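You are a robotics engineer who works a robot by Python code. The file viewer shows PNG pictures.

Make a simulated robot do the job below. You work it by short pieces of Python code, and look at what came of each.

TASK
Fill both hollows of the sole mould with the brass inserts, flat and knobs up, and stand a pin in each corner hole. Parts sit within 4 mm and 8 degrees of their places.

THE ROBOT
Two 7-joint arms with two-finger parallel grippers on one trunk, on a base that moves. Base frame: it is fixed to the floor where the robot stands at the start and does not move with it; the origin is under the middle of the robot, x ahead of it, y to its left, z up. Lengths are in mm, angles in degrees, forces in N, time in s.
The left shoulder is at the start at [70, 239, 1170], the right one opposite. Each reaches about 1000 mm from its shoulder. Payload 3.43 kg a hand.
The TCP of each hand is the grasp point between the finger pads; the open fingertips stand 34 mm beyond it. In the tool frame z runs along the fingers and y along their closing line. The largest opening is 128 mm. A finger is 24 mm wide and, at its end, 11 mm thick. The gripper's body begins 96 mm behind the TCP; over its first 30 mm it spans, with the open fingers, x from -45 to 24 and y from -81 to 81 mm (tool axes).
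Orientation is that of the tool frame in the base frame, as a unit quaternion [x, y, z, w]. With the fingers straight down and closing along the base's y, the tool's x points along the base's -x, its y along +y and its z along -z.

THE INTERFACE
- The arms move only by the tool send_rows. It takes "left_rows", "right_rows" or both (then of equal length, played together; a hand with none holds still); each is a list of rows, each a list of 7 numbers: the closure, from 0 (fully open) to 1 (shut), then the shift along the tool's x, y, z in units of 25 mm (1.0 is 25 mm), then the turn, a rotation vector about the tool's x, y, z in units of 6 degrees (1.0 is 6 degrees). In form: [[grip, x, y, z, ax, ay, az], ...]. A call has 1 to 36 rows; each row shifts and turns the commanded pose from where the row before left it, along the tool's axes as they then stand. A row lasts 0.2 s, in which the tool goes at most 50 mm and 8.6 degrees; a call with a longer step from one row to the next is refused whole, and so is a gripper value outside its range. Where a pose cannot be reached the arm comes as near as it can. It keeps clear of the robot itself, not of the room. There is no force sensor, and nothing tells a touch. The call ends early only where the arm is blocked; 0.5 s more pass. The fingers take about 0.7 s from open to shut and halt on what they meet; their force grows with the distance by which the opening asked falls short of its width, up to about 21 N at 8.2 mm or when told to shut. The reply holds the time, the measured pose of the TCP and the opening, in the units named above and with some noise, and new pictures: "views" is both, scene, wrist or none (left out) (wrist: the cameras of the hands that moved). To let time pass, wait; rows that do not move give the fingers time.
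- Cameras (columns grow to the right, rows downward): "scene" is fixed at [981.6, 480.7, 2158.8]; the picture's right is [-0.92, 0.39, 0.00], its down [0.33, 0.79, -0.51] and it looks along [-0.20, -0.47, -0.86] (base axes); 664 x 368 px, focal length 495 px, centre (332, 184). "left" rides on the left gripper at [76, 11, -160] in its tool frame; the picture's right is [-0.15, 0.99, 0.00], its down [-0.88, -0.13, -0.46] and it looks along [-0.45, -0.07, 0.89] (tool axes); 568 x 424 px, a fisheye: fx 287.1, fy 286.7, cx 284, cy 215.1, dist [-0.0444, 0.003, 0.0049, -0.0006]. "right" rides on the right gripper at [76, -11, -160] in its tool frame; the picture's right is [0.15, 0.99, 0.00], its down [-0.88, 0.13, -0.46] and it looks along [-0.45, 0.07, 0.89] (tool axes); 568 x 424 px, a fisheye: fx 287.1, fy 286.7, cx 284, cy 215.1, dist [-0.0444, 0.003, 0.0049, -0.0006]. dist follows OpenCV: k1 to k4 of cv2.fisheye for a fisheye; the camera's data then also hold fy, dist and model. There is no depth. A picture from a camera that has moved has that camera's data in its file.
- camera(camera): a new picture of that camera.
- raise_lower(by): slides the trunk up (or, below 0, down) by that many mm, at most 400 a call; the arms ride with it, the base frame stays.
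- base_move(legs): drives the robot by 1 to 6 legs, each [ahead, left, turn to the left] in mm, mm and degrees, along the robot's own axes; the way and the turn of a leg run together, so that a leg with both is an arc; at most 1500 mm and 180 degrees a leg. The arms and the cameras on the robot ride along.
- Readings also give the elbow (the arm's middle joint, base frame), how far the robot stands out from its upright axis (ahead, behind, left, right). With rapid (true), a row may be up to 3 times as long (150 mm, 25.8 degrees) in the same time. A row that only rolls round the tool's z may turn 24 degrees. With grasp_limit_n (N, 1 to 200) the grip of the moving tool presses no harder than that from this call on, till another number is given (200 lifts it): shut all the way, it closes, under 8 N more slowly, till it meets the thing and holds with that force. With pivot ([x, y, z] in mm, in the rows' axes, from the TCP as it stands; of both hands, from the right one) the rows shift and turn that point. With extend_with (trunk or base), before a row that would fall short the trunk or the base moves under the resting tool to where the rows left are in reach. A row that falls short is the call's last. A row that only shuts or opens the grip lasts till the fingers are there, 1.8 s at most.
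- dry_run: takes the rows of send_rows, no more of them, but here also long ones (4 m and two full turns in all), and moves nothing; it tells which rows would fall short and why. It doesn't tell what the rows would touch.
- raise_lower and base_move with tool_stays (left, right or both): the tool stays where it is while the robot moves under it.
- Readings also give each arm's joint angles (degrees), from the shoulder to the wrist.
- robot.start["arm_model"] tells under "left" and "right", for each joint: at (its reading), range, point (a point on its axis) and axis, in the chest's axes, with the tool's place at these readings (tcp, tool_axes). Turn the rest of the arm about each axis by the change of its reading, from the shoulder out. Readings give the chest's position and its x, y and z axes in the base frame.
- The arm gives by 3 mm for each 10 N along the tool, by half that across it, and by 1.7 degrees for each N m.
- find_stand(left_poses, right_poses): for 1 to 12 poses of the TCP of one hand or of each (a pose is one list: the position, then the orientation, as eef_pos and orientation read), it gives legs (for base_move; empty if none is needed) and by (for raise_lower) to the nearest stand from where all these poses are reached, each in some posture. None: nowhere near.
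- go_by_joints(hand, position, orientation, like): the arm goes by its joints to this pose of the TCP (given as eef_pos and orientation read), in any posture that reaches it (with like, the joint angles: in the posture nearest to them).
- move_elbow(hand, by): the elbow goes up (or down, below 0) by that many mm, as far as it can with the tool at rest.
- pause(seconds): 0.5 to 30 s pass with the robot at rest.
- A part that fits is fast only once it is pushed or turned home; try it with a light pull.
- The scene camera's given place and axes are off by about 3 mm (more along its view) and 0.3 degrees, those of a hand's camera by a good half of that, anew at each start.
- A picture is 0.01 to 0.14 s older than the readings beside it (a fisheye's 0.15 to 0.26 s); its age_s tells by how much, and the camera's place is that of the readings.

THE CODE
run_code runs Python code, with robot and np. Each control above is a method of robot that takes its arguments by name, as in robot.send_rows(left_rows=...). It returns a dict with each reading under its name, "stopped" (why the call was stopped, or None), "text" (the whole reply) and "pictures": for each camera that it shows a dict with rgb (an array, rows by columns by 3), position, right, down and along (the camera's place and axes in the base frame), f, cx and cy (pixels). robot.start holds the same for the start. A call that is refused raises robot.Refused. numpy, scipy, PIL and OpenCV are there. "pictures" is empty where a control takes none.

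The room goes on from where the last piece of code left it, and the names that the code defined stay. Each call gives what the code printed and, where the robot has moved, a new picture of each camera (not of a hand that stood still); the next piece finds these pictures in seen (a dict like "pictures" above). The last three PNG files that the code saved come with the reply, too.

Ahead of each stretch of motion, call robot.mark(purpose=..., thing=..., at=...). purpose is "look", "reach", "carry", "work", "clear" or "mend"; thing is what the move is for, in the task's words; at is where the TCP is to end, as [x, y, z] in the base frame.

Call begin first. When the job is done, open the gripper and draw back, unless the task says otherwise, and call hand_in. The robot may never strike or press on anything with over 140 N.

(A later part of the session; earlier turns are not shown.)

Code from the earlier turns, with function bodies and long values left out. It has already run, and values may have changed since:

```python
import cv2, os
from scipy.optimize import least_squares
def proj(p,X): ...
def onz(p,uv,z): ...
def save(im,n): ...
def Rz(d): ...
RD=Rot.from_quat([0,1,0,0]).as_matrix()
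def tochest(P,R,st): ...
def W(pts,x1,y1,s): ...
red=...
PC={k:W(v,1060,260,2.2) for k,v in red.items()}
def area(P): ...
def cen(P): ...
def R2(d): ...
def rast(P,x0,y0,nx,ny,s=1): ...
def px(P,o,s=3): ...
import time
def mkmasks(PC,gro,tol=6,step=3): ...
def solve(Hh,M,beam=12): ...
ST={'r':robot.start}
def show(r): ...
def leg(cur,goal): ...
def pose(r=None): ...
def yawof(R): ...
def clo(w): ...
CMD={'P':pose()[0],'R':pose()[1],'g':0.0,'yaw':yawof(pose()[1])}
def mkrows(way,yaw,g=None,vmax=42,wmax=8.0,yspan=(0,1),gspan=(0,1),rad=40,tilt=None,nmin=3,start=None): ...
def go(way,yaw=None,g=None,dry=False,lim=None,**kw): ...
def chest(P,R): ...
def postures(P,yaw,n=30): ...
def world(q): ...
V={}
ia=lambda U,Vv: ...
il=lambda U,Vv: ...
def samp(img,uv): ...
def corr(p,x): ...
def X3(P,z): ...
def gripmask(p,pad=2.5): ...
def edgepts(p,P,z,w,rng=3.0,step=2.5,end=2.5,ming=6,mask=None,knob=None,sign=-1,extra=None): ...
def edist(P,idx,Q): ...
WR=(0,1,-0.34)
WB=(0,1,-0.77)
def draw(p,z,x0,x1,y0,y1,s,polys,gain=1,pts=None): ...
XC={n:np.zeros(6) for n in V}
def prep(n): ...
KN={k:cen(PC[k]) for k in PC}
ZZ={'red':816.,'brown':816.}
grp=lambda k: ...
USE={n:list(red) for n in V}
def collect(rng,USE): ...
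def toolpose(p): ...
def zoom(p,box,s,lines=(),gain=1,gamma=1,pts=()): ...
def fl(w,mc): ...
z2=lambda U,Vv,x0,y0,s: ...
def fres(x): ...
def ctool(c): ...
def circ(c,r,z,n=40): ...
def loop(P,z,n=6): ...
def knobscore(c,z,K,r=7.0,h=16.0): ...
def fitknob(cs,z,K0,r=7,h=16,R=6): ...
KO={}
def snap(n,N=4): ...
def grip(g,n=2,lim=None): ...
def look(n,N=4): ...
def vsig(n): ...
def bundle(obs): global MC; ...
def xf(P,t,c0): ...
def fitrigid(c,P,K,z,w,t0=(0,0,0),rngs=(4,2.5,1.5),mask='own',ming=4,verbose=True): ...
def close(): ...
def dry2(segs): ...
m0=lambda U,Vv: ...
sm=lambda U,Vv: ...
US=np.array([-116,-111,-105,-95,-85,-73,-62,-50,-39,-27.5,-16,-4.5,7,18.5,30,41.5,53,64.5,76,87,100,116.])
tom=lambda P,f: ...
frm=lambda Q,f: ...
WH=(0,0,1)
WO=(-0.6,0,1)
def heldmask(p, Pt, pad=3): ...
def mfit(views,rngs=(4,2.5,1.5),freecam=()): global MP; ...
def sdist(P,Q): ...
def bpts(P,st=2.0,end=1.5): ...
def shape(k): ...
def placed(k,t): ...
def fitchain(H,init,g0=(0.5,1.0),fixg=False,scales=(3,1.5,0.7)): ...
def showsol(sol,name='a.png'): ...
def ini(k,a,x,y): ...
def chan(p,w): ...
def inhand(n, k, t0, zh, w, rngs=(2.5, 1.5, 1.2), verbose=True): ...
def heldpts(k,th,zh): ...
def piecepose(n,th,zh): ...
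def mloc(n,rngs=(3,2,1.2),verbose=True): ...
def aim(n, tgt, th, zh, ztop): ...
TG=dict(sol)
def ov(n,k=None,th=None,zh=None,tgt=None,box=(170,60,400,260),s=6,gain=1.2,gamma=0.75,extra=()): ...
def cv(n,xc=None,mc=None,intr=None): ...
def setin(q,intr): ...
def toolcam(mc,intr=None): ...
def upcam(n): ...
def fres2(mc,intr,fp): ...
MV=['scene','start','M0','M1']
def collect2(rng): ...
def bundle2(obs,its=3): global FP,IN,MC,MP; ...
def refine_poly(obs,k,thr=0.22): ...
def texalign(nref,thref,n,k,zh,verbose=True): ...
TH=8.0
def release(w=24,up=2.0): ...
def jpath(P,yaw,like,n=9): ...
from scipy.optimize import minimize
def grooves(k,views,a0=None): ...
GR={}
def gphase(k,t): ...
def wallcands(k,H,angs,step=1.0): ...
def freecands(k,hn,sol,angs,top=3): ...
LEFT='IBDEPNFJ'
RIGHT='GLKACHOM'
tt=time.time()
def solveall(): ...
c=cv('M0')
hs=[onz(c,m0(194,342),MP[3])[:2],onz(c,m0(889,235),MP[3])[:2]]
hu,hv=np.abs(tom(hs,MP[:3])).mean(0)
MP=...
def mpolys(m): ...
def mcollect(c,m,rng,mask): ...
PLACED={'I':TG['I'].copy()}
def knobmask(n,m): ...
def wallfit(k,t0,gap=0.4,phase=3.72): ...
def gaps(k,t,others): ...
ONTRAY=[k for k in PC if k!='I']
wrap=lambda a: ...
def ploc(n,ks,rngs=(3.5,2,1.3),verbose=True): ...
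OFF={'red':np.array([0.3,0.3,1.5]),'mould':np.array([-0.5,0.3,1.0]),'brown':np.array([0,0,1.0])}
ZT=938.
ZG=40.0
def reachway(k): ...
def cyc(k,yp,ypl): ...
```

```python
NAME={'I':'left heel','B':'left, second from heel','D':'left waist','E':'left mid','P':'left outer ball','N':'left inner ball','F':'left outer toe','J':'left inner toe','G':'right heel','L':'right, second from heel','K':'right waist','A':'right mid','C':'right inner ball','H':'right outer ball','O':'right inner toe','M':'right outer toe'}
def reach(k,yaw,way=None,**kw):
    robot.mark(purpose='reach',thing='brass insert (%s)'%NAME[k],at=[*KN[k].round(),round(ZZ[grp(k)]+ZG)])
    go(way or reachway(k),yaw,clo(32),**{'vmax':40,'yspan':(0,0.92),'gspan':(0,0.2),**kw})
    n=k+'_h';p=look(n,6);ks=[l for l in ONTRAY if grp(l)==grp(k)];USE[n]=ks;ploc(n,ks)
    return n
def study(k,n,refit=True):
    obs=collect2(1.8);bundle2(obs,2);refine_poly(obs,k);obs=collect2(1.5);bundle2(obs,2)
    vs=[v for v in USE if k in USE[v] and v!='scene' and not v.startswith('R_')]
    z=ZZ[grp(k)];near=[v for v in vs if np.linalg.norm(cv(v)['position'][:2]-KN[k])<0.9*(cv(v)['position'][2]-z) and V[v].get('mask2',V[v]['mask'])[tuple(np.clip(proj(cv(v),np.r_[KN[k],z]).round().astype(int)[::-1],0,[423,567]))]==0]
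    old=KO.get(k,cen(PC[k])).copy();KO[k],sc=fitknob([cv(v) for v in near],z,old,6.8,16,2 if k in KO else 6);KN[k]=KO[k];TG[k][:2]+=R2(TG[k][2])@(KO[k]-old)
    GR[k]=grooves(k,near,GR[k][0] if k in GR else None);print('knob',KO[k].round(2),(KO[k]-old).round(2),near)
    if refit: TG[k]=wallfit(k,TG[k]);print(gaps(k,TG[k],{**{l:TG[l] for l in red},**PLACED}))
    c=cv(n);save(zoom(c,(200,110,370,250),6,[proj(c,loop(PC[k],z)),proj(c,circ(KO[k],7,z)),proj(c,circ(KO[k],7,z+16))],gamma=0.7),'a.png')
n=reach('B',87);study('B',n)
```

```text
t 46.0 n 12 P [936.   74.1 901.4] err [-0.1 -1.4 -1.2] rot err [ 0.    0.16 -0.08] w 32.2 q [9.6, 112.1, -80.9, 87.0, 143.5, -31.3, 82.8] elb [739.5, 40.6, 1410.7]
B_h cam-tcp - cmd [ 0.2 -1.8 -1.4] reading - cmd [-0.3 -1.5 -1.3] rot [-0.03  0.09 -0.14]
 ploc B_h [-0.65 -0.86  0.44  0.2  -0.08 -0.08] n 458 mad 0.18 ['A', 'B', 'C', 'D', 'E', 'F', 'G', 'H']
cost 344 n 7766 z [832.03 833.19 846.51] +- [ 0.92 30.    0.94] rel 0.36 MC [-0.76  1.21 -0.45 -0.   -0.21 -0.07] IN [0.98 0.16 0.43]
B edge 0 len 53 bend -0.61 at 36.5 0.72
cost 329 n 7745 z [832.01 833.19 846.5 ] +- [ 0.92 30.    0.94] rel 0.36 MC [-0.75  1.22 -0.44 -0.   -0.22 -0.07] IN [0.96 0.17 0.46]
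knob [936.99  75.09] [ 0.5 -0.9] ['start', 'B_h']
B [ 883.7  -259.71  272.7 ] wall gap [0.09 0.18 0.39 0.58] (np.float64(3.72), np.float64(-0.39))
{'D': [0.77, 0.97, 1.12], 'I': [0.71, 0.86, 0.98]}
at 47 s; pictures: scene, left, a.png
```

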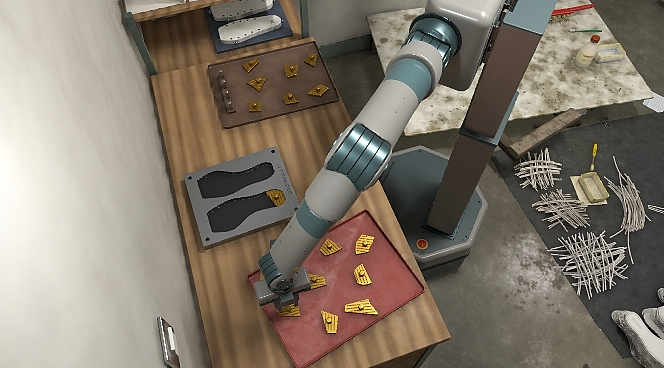

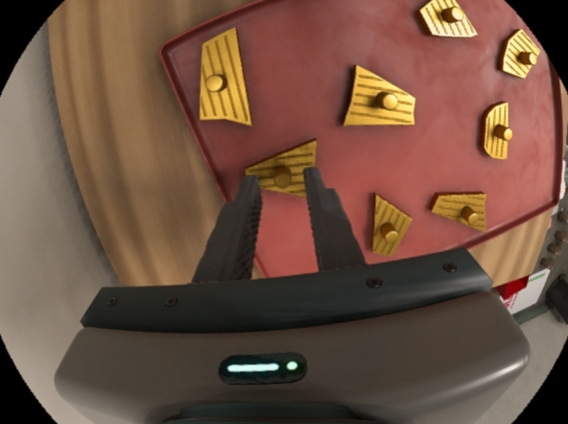

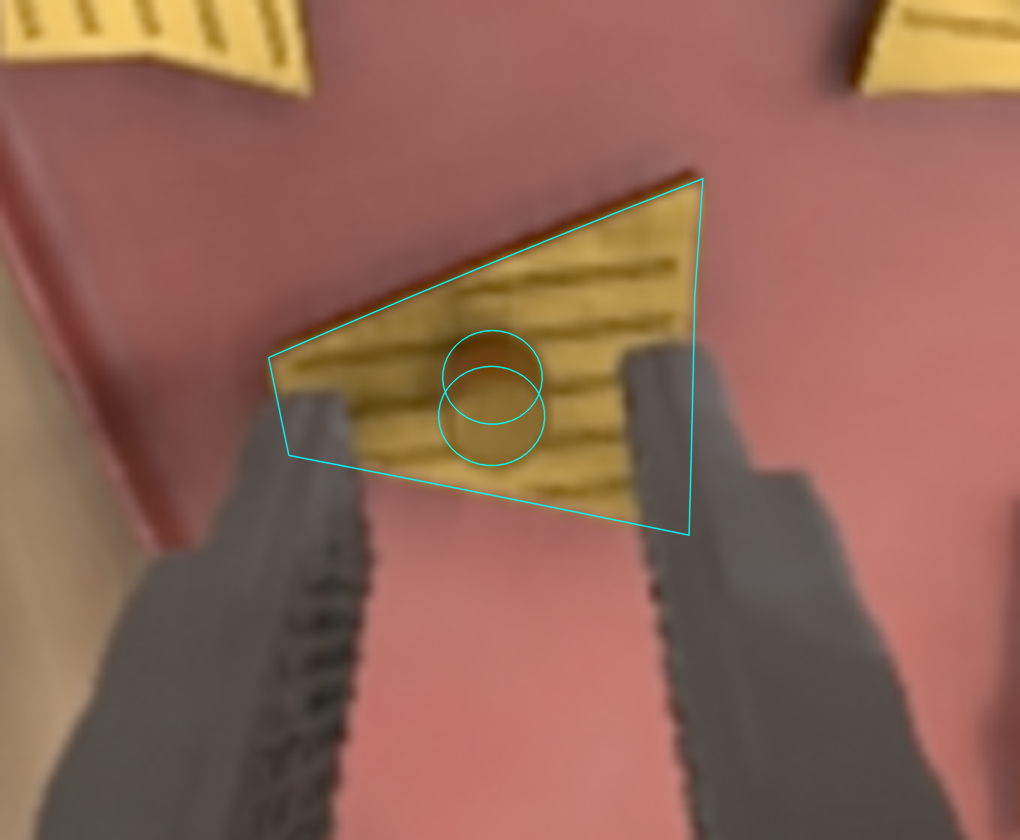

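```python
HD={}
def grasp(k,n):
    P,Rt=ctool(cv(n));OFF[grp(k)]=P-V[n]['cmd']['P'];tgt=np.r_[KO[k],ZZ[grp(k)]+ZG];print('off',OFF[grp(k)].round(1),'move',(tgt-P).round(1))
    Pn=V[n]['cmd']['P']+tgt-P
    go([np.r_[Pn[:2],(Pn[2]+CMD['P'][2])/2+6],Pn],vmax=10,rad=5)
    close();assert 12.5<ST['r']['left_gripper_width']<15.5
    m=k+'_g';p=look(m,6);ONTRAY.remove(k);measure_held(k,m)
def measure_held(k,m):
    ks=[l for l in ONTRAY if grp(l)==grp(k)];w=WR if k in red else WB;z=ZZ[grp(k)]
    try: ploc(m,ks+[k]); 
    except Exception as e: print('ploc failed',e)
    if len(ks)>=2:
        try: ploc(m,ks,rngs=(1.5,));USE[m]=ks
        except Exception as e: print('ploc failed',e)
    P,Rt=ctool(cv(m));U=Rt@RD.T;t0=U.T@(np.r_[KO[k],z]-P);zh=t0[2]
    th=inhand(m,k,np.r_[t0[:2],-yawof(Rt)],zh,w);print('before closing',t0.round(2),round(-yawof(Rt),2),'tilt',np.degrees(U[:2,2]).round(2))
    HD.update(k=k,th=th,zh=zh,ref=m)
    save(zoom(V[m],(200,110,370,250),6,[proj(upcam(m),loop(placed(k,th),zh)),proj(upcam(m),circ(th,7,zh+16))],gamma=0.7),'a.png')
grasp('B',n)
```

```text
off [ 0.  -1.9 -0.9] move [  0.9   1.5 -29.7]
t 47.8 n 4 P [936.   75.7 872.7] err [-1.  -1.3 -0.2] rot err [ 0.    0.16 -0.08] w 32.2 q [9.6, 108.8, -81.6, 84.6, 143.2, -30.1, 82.7] elb [747.0, 41.5, 1390.1]
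w 14.2 None 48.8
B_g cam-tcp - cmd [0.2 0.6 0.2] reading - cmd [-0.4 -1.5 -0.1] rot [-0.04  0.25 -0.14]
 ploc B_g [-0.24 -2.22  0.28  0.12 -0.12 -0.07] n 429 mad 0.15 ['A', 'C', 'D', 'E', 'F', 'G', 'H', 'B']
 ploc B_g [-0.22 -2.18  0.3   0.12 -0.12 -0.06] n 395 mad 0.15 ['A', 'C', 'D', 'E', 'F', 'G', 'H']
 rigid [ -0.29  -1.07 -86.91] n 39 mean -0.03 mad 0.07
before closing [ -0.67   0.21 -41.56] -86.79 tilt [ 0.13 -0.08]
at 49 s; pictures: scene, left, a.png
```

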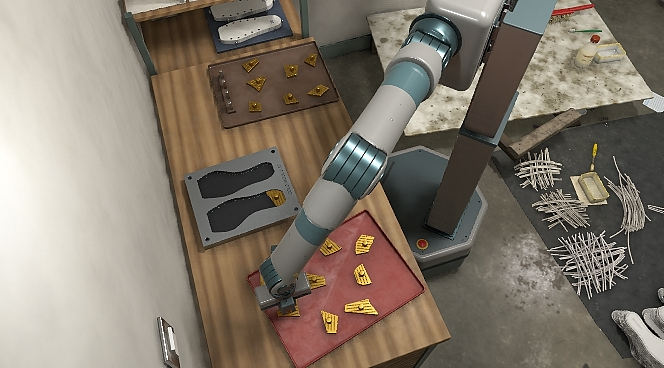

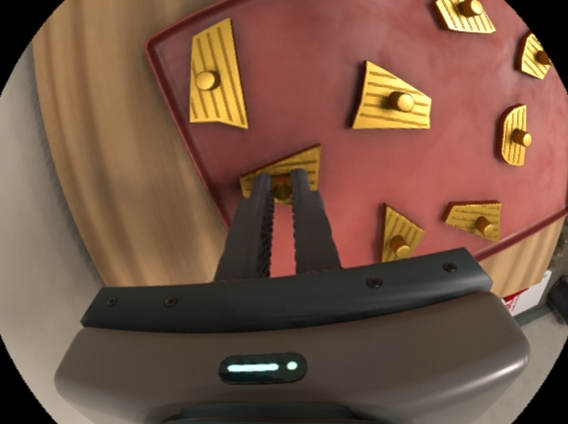

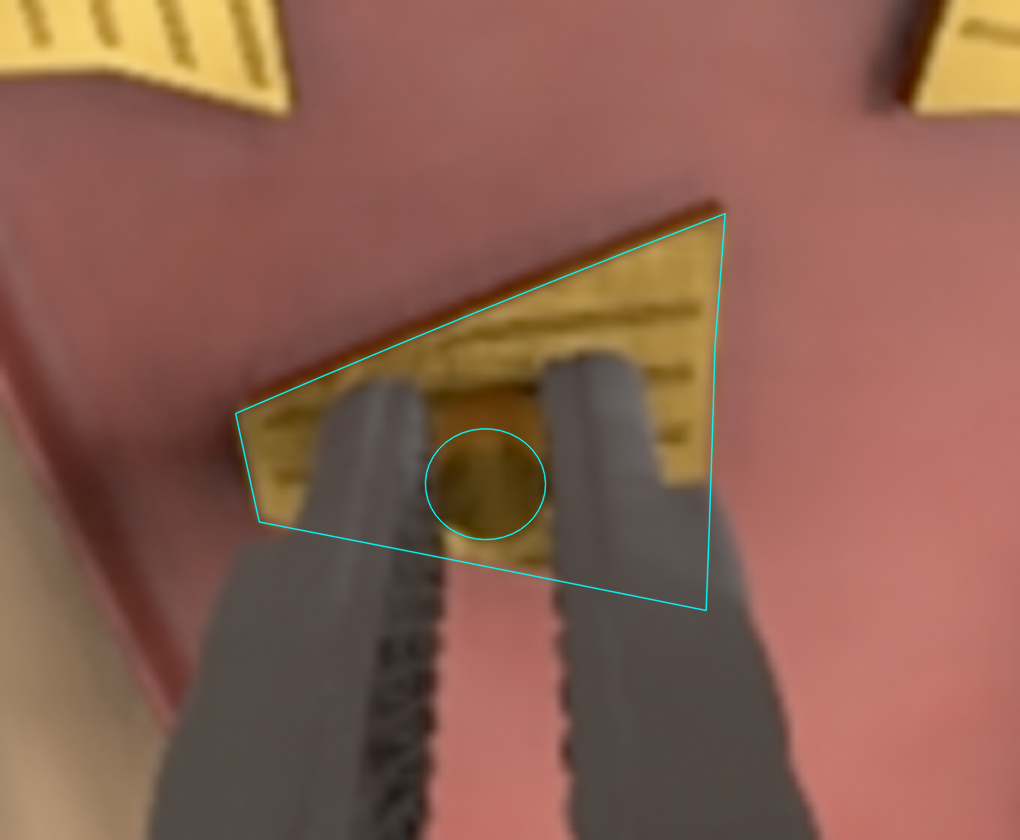

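```python
WP=(0.5,0.5,-0.3)
def fitplaced(k,ns,t0=None,sig=(0.5,0.5,0.6),others=None,verbose=True):
    t0=PLACED[k] if t0 is None else t0;t=t0.copy();z=MP[3]-5;H=mpolys(MP)['HL' if k in LEFT else 'HR'];others=PLACED if others is None else others
    for rng in(1.6,1.2):
        Qs=[];Is=[];Ws=[]
        for n in ns:
            chan(V[n],WP);c=cv(n);E=edgepts(c,placed(k,t),z,WP,rng=rng,mask=V[n].get('mask2',V[n]['mask']),knob=t[:2],ming=8,step=2,end=3)
            if not len(E): continue
            Q=onz(c,E[:,1:3],z)[:,:2];ok=-sdist(H,Q)>4
            for l,tl in others.items():
                if l!=k: ok&=sdist(placed(l,tl),Q)>4
            Qs.append(Q[ok]);Is.append(E[ok,0].astype(int));Ws.append(E[ok,3])
        if not Qs or sum(map(len,Qs))==0: return t0
        Q,I_,Wt=np.vstack(Qs),np.concatenate(Is),np.concatenate(Ws)
        t=least_squares(lambda t:np.r_[edist(placed(k,t),I_,Q)*Wt/0.5,(t-t0)/sig],t,loss='soft_l1').x
    if verbose: print(' placed',k,t.round(2),'vs',t0.round(2),'n',len(Q),'mad',np.median(abs(edist(placed(k,t),I_,Q))).round(2))
    return t
def clear(k,t,others=None):
    H=mpolys(MP)['HL' if k in LEFT else 'HR'];others=PLACED if others is None else others
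    P=placed(k,t);B=bpts(P,2,0.8);d=[-sdist(H,B)];nm=['wall']
    for l,tl in others.items():
        if l!=k and (l in LEFT)==(k in LEFT): d.append(sdist(placed(l,tl),B));nm.append(l)
    return np.array(d),nm
def entry(k,free=1.5,t0=None):
    t0=TG[k] if t0 is None else t0
    def f(t):
        d=clear(k,t)[0].min(0);return 0.15*np.log(np.exp(-np.minimum(d,1.3)/0.15).mean())+0.05*(((t-t0)/[free,free,free])**2).sum()
    t=minimize(f,t0,method='Nelder-Mead',options={'initial_simplex':t0+np.r_[np.zeros((1,3)),np.eye(3)*0.4],'xatol':0.02,'fatol':1e-3}).x
    for nm_,tt_ in(('nominal',t0),('entry',t)):
        d,nm=clear(k,tt_);print(' ',nm_,tt_.round(2),{a:round(float(b),2) for a,b in zip(nm,d.min(1)) if b<4})
    return t
def aim(n,tgt,zb):
    # zb: wanted height of the insert's underside over the rim
    th,zh=HD['th'],HD['zh'];K,a,tilt=piecepose(n,th,zh);P,Rt=ctool(cv(n));da=wrap(tgt[2]-a)
    d=np.r_[tgt[:2],MP[3]+zb+TH]-(P+Rz(da)@(K-P));HD['err']=np.r_[K[:2]-tgt[:2],-da];HD['zb']=K[2]-TH-MP[3];HD['now']=np.r_[K[:2],tgt[2]-da]
    print(' ',n,'insert error',HD['err'].round(2),'underside over rim',round(HD['zb'],1),'tilt',tilt.round(2))
    return V[n]['cmd']['P']+d,V[n]['cmd']['yaw']+da
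def mlook(tag,prev=None,held=True):
    n=HD['k']+tag;p=look(n,6);p['mask2']=heldmask(p,heldpts(HD['k'],HD['th'],HD['zh'])) if held else p['mask']
    mloc(n,(4,2.5),False);p['mask2']=knobmask(n,p['mask2']);mloc(n,(1.5,1.2))
    OFF['mould']=ctool(cv(n))[0]-CMD['P']
    if held: HD['tex']=texalign(HD['ref'],HD['th'],n,HD['k'],HD['zh'])-HD['th']
    return n
def pov(n,s=7,box=(190,100,380,250),held=True):
    c=cv(n);ex=[proj(c,loop(placed(l,t),MP[3]-5)) for l,t in PLACED.items()]
    return ov(n,HD['k'] if held else None,HD['th'],HD['zh'],box=box,s=s,extra=ex)
def carry(k,yaw0,zb=4.5,via=(),**kw):
    t=HD['entry'];th,zh=HD['th'],HD['zh'];yaw=yaw0+wrap(t[2]-th[2]-yaw0)
    P=np.r_[t[:2]-R2(yaw)@th[:2],MP[3]+zb+TH-zh]-OFF['mould'];x,y,z=CMD['P']
    robot.mark(purpose='carry',thing='brass insert (%s) into the sole mould'%NAME[k],at=[*P[:2].round(),round(MP[3]-5-zh)])
    go([(x,y,ZT),*via,(*P[:2],ZT),P],yaw,**{'vmax':38,'rad':30,'yspan':(0.12,0.88),**kw})
    n=mlook('_a');aim(n,t,0);save(pov(n),'a.png');return n
obs=collect2(1.5);bundle2(obs,2);measure_held('B','B_g')
PLACED['I']=fitplaced('I',['M5'],wallfit('I',TG['I']))
TG['B']=wallfit('B',TG['B']);HD['entry']=entry('B')
```

```text
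cost 360 n 8119 z [832.07 833.19 846.52] +- [ 0.91 30.    0.93] rel 0.35 MC [-0.61  1.22 -0.55 -0.   -0.24 -0.09] IN [1.   0.19 0.47]
 ploc B_g [-0.13 -1.8   0.2   0.1  -0.09 -0.05] n 430 mad 0.13 ['A', 'C', 'D', 'E', 'F', 'G', 'H', 'B']
 ploc B_g [-0.13 -1.77  0.22  0.09 -0.09 -0.05] n 396 mad 0.12 ['A', 'C', 'D', 'E', 'F', 'G', 'H']
 rigid [ -0.37  -1.05 -86.9 ] n 39 mean -0.04 mad 0.08
before closing [ -0.75   0.21 -41.38] -86.81 tilt [ 0.16 -0.05]
I [ 851.76 -257.82  136.22] wall gap [0.18 0.21 0.55 0.71] (np.float64(3.76), np.float64(-0.29))
 placed I [ 851.92 -257.78  135.14] vs [ 851.76 -257.82  136.22] n 26 mad 0.08
B [ 883.78 -259.58  272.68] wall gap [0.07 0.16 0.36 0.57] (np.float64(3.72), np.float64(-0.43))
  nominal [ 883.78 -259.58  272.68] {'wall': 0.07, 'I': 0.22}
  entry [ 884.14 -259.71  272.34] {'wall': 0.06, 'I': 0.57}
at 49 s; pictures: a.png
```

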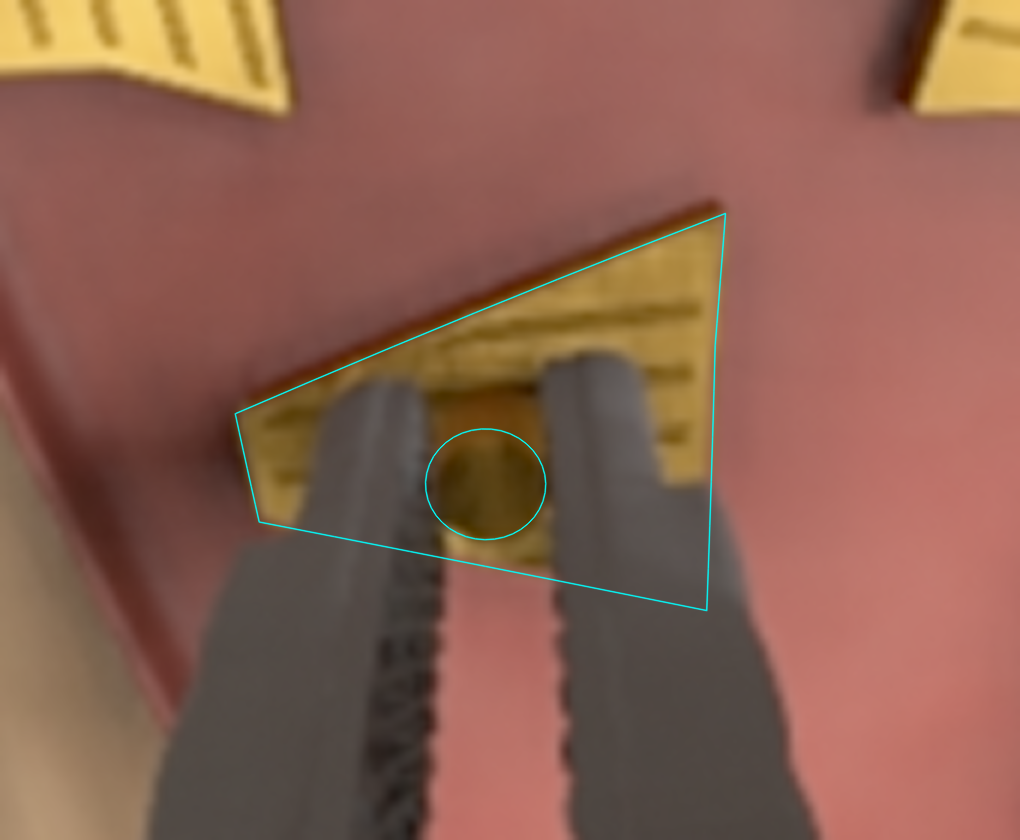

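```python
n=carry('B',0)
```

```text
t 53.2 n 17 P [ 884.5 -260.3  898.4] err [-0.5 -1.3 -1. ] rot err [-0.   -0.11 -0.16] w 14.2 q [-31.5, 114.2, -16.7, 115.7, 89.6, -36.4, 78.7] elb [811.3, -67.8, 1406.8]
B_a cam-tcp - cmd [-0.2 -0.5  0.5] reading - cmd [-0.8 -1.2 -1.2] rot [ 0.11 -0.25 -0.16]
 mloc B_a [ 0.13  0.45  0.05 -0.06  0.04 -0.05] n 301 mad 0.11
 tex B_a [ -0.2   -1.15 -87.3 ] ncc 0.82 2795
  B_a insert error [ 0.45 -0.5  -0.21] underside over rim 4.0 tilt [-0.21 -0.04]
at 54 s; pictures: scene, left, a.png
```

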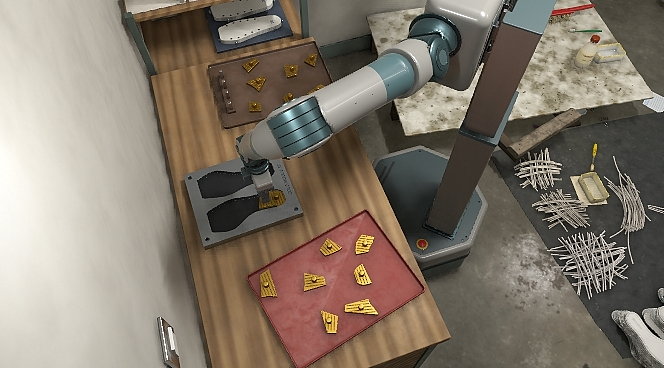

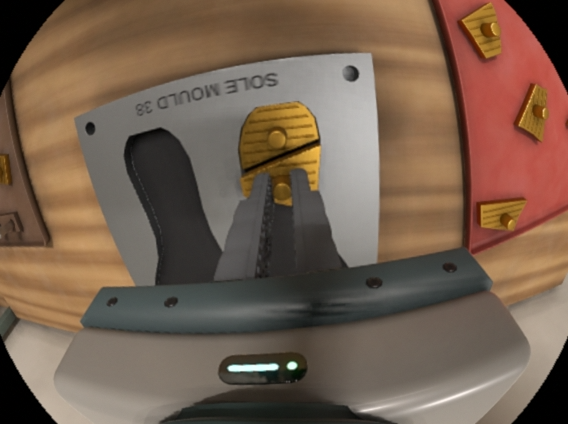

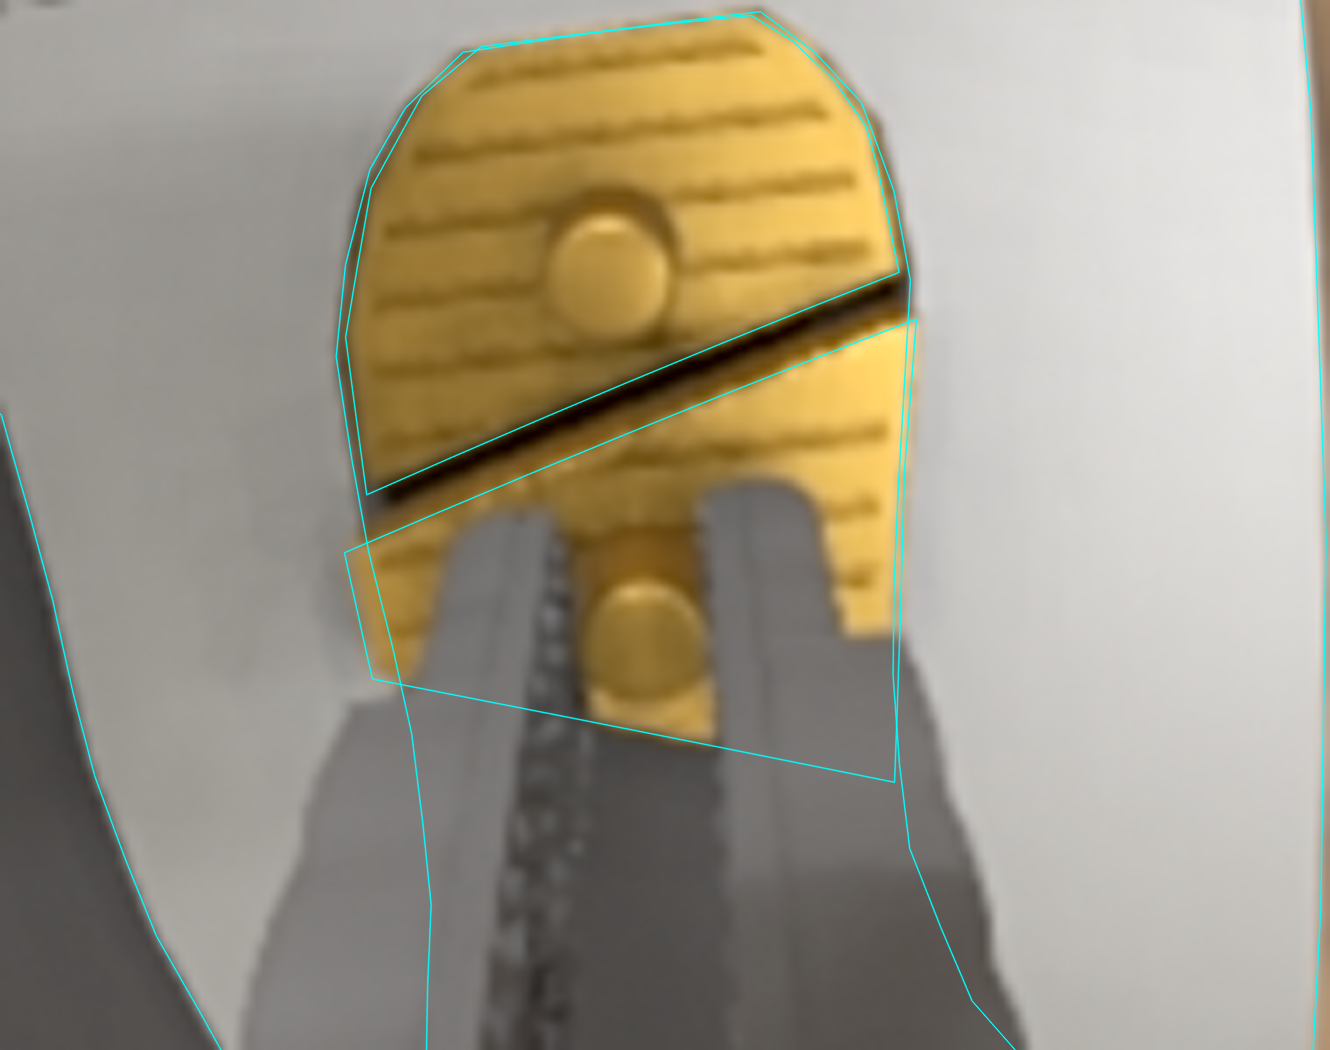

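```python
def step(n,tag,zb,tgt=None):
    tgt=HD['entry'] if tgt is None else tgt
    Pn,yw=aim(n,tgt,zb);dz=CMD['P'][2]-Pn[2]
    if HD['zb']>1.0 and zb<0:
        z1=CMD['P'][2]-max(HD['zb']-2.0,0.2)
        r1,e1=mkrows([np.r_[Pn[:2],z1]],yw,vmax=3,nmin=1);r2,e2=mkrows([Pn],yw,vmax=3,nmin=3,start=e1);rows=r1+[[1.0,0,0,0,0,0,0]]+r2
        r=robot.send_rows(left_rows=rows);ST['r']=r
        if r['stopped']: print(r['text']);raise RuntimeError('stopped')
        CMD.update(e2)
    else: go([Pn],yw,vmax=3,nmin=2)
    m=mlook(tag);aim(m,tgt,zb);save(pov(m),'a.png');return m
n=step(n,'_b',-7)
```

```text
B_a insert error [ 0.45 -0.5  -0.21] underside over rim 4.0 tilt [-0.21 -0.04]
B_b cam-tcp - cmd [-1.  -1.1  1.5] reading - cmd [-1.4 -0.8 -0.1] rot [-0.02 -0.08 -0.36]
 mloc B_b [ 0.52  0.03 -0.67  0.06 -0.03 -0.04] n 290 mad 0.12
 tex B_b [ -0.22  -1.24 -87.4 ] ncc 0.8 2795
  B_b insert error [-0.32 -0.75 -0.2 ] underside over rim -6.6 tilt [-0.11 -0.03]
at 56 s; pictures: scene, left, a.png
```

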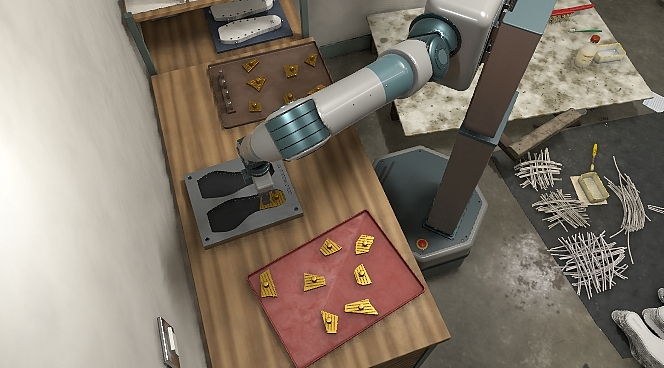

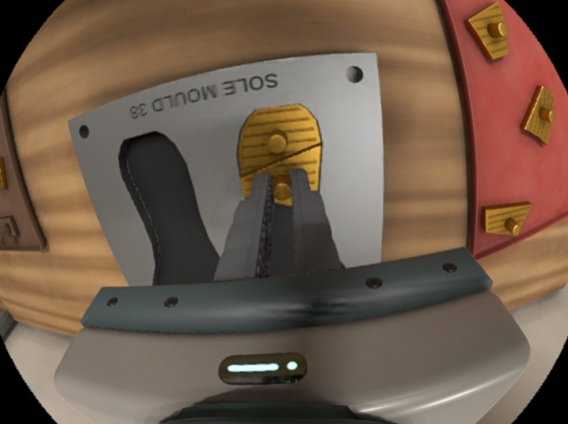

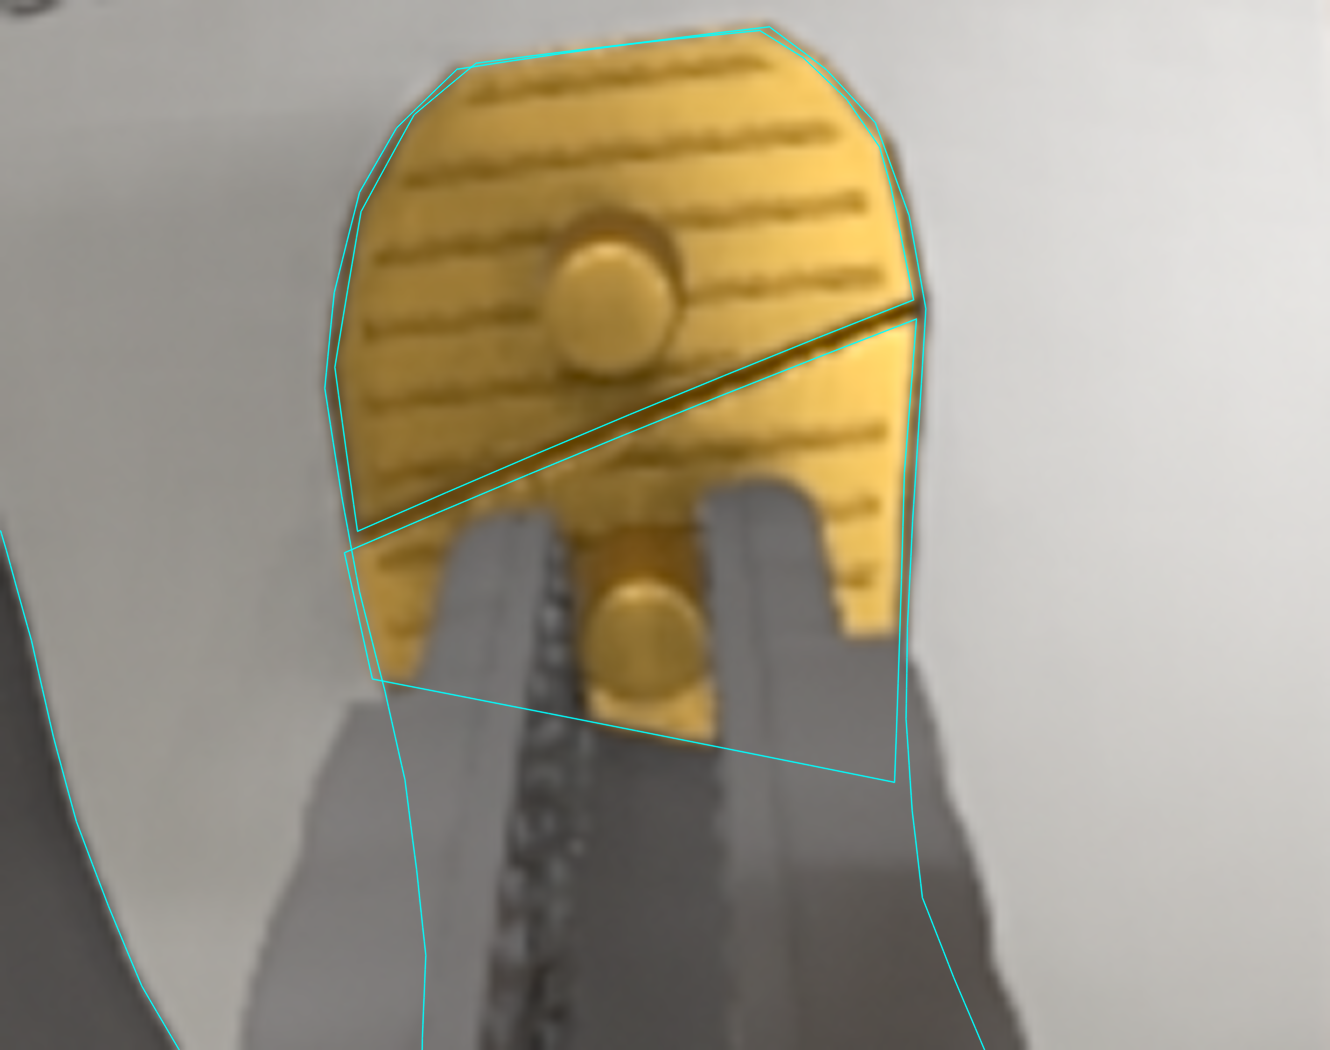

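```python
n=step(n,'_c',-13.6,(HD['entry']+TG['B'])/2)
```

```text
B_b insert error [-0.14 -0.82 -0.37] underside over rim -6.6 tilt [-0.11 -0.03]
t 57.3 n 3 P [ 883.8 -259.3  883.1] err [-0.9 -1.7  1.7] rot err [ 0.11 -0.11 -0.16] w 14.2 q [-35.5, 113.0, -14.0, 114.7, 87.5, -35.9, 80.5] elb [818.6, -69.2, 1394.4]
B_c cam-tcp - cmd [ 0.5 -1.5  2.2] reading - cmd [-0.9 -1.7  1.7] rot [ 0.13 -0.07 -0.33]
 mloc B_c [-0.91 -0.09 -0.42  0.01  0.02  0.05] n 285 mad 0.11
 tex B_c [ -0.21  -1.17 -87.36] ncc 0.8 2795
  B_c insert error [-0.07 -0.4   0.12] underside over rim -12.8 tilt [-0.05 -0.14]
at 58 s; pictures: scene, left, a.png
```

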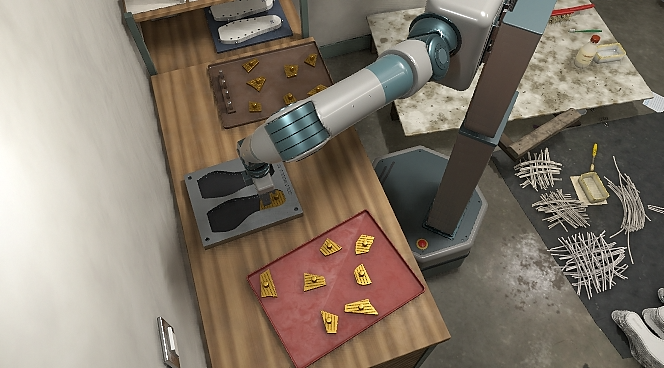

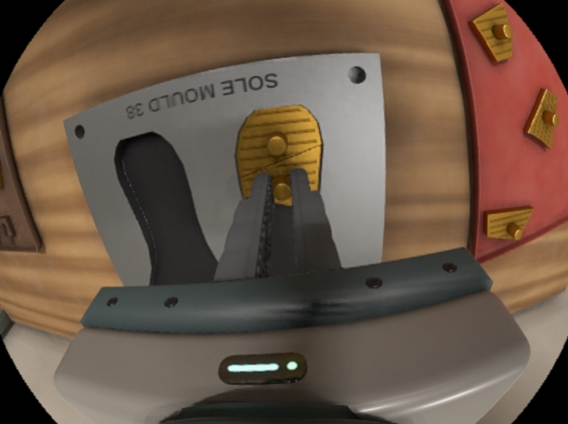

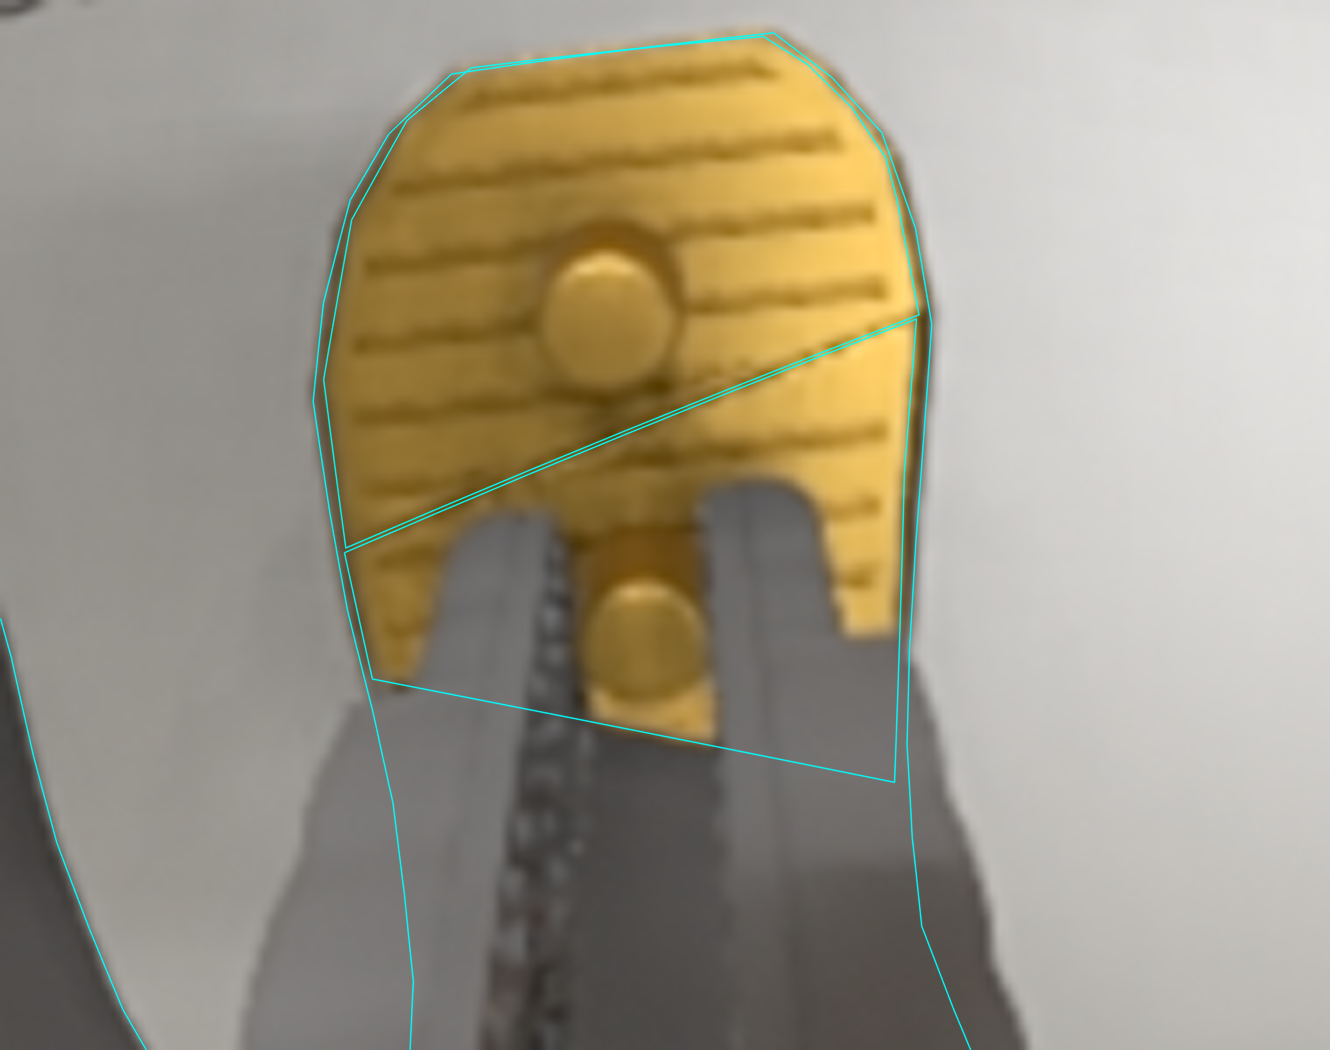

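```python
def finish(k,z=ZT,w=22):
    PLACED[k]=HD['now'].copy()
    robot.mark(purpose='clear',thing='brass insert (%s)'%NAME[k],at=[*CMD['P'][:2].round(),z])
    release(w,0.8);go([np.r_[CMD['P'][:2],z]],vmax=18)
    n=mlook('_d',held=False);PLACED[k]=fitplaced(k,[n]);MV.append(n);USE[n]=[l for l in ONTRAY if l in red]
    save(pov(n,held=False,box=(170,50,390,250),s=5),'b.png');return n
finish('B')
cyc('D',77,0)
n=reach('D',77);study('D',n)
```

```text
w 21.9 None
t 60.0 n 4 P [ 883.8 -257.6  937.4] err [-0.9  0.  -0.6] rot err [ 0.23 -0.11 -0.16] w 21.9 q [-23.7, 117.5, -21.9, 117.8, 95.3, -37.3, 75.3] elb [796.8, -65.6, 1439.8]
B_d cam-tcp - cmd [-0.9  0.5 -0.3] reading - cmd [-1.2 -0.4 -0.5] rot [ 0.13 -0.09 -0.17]
 mloc B_d [ 0.43 -0.27  0.3  -0.04  0.05 -0.06] n 328 mad 0.11
 placed B [ 883.7  -259.98  272.6 ] vs [ 883.89 -260.05  272.63] n 10 mad 0.13
8 every row is in reach
t 63.6 n 12 P [840.2  28.5 904. ] err [-2.1 -0.2 -1. ] rot err [-0.09 -0.07 -0.07] w 31.9 q [9.1, 118.6, -84.5, 109.1, 125.6, -17.1, 93.0] elb [718.4, 37.1, 1457.0]
D_h cam-tcp - cmd [ 0.5  1.1 -0.4] reading - cmd [-2.2 -0.3 -1. ] rot [-0.11  0.08 -0.11]
 ploc D_h [ 0.15 -1.49  0.86  0.09  0.04  0.08] n 348 mad 0.13 ['A', 'C', 'D', 'E', 'F', 'G', 'H']
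cost 426 n 9070 z [832.06 833.19 846.48] +- [ 0.9  30.    0.92] rel 0.34 MC [-0.63  1.21 -0.6  -0.03 -0.25 -0.09] IN [0.83 0.31 0.57]
D edge 3 len 30 bend -0.6 at 8.5 0.75
cost 400 n 9031 z [832.05 833.19 846.47] +- [ 0.9  30.    0.92] rel 0.34 MC [-0.64  1.2  -0.6  -0.03 -0.25 -0.09] IN [0.79 0.32 0.55]
knob [841.9   27.32] [-0.4  0.4] ['start', 'I0', 'M0', 'B_h', 'B_g', 'D_h']
D [ 919.07 -264.14  283.4 ] wall gap [0.22 0.37 0.5  0.63] (np.float64(3.71), np.float64(-0.01))
{'B': [0.37, 0.67, 0.9], 'E': [0.93, 1.09, 1.22]}
at 64 s; pictures: scene, left, b.png, a.png
```

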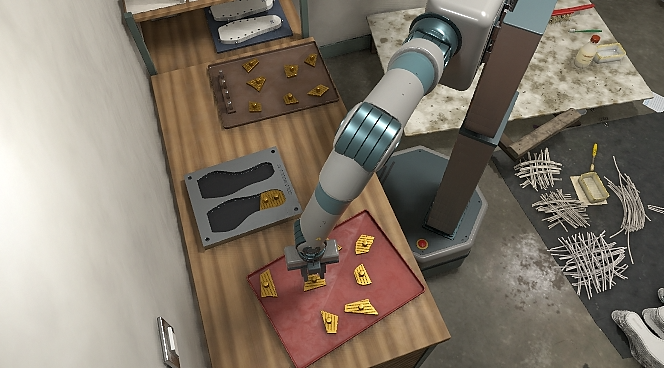

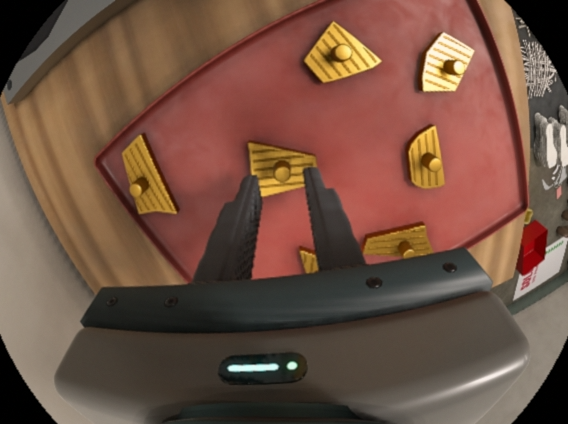

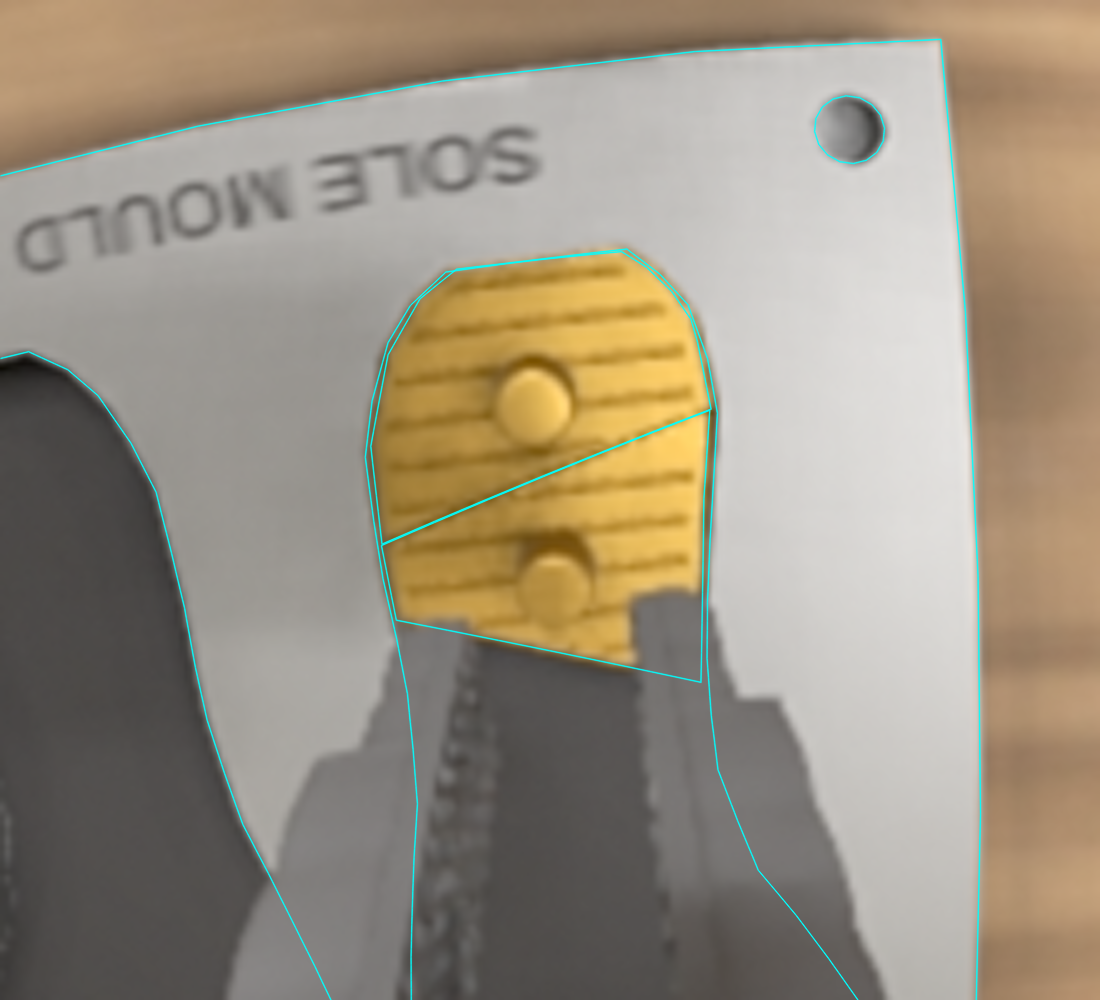

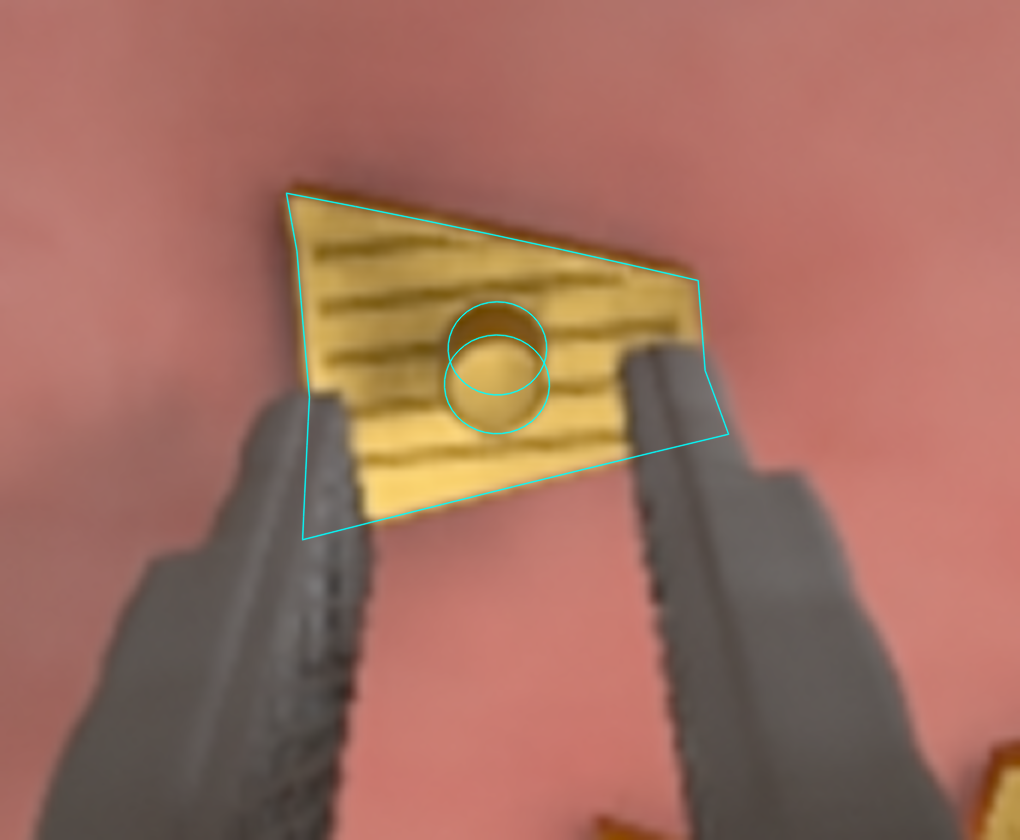

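```python
def platemask(n,ks):
    c=cv(n);t=np.zeros((424,568),np.uint8)
    for k in ks: cv2.fillPoly(t,[np.round(proj(c,loop(placed(k,PLACED[k]),MP[3]-2))).astype(np.int32)],1)
    V[n]['mask2']=V[n]['mask2']|cv2.dilate(t,np.ones((7,7),np.uint8))
platemask('M5','I');platemask('B_d','IB')
_finish=finish
def finish(k,**kw):
    n=_finish(k,**kw);V[n]['mask3']=V[n]['mask2'];platemask(n,list(PLACED));return n
grasp('D',n);os.replace('a.png','b.png')
HD['entry']=entry('D')
n=carry('D',0)
```

```text
off [0.4 0.2 0.4] move [ -0.8  -1.6 -33.3]
t 65.6 n 5 P [842.   27.5 871.6] err [ 0.5  0.4 -0.1] rot err [-0.16  0.02 -0.07] w 31.9 q [6.0, 114.6, -83.6, 107.1, 123.8, -14.1, 95.1] elb [738.1, 35.7, 1429.8]
w 14.1 None 66.8
D_g cam-tcp - cmd [0.9 1.3 0.7] reading - cmd [-0.   0.1 -1.1] rot [-0.01  0.21 -0.09]
 ploc D_g [ 0.61 -1.13 -0.69  0.06  0.03  0.04] n 305 mad 0.17 ['A', 'E', 'F', 'G', 'H', 'D']
 ploc D_g [ 0.76 -1.04 -0.64  0.04  0.05  0.05] n 278 mad 0.15 ['A', 'E', 'F', 'G', 'H']
 rigid [ -0.24   0.03 -76.87] n 34 mean -0.02 mad 0.09
before closing [ -0.34   0.83 -39.71] -76.96 tilt [ 0.27 -0.03]
  nominal [ 919.07 -264.14  283.4 ] {'wall': 0.2, 'B': 0.36}
  entry [ 921.03 -264.04  283.06] {'wall': 0.55, 'B': 2.31}
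t 70.8 n 15 P [ 920.7 -263.5  899.6] err [-1.2  0.6  0.9] rot err [-0.11 -0.23 -0.04] w 14.1 q [-31.1, 107.1, -9.2, 109.0, 92.1, -46.2, 71.6] elb [810.6, -38.3, 1367.5]
D_a cam-tcp - cmd [-0.7  1.4  1.5] reading - cmd [-1.3  0.7  0.7] rot [-0.11 -0.21 -0.1 ]
 mloc D_a [ 0.37 -0.09  0.08 -0.07  0.06 -0.01] n 366 mad 0.11
 tex D_a [ -0.02   0.13 -76.55] ncc 0.83 2771
  D_a insert error [ 0.28  0.93 -0.11] underside over rim 6.0 tilt [-0.15  0.18]
at 71 s; pictures: scene, left, b.png, a.png
```

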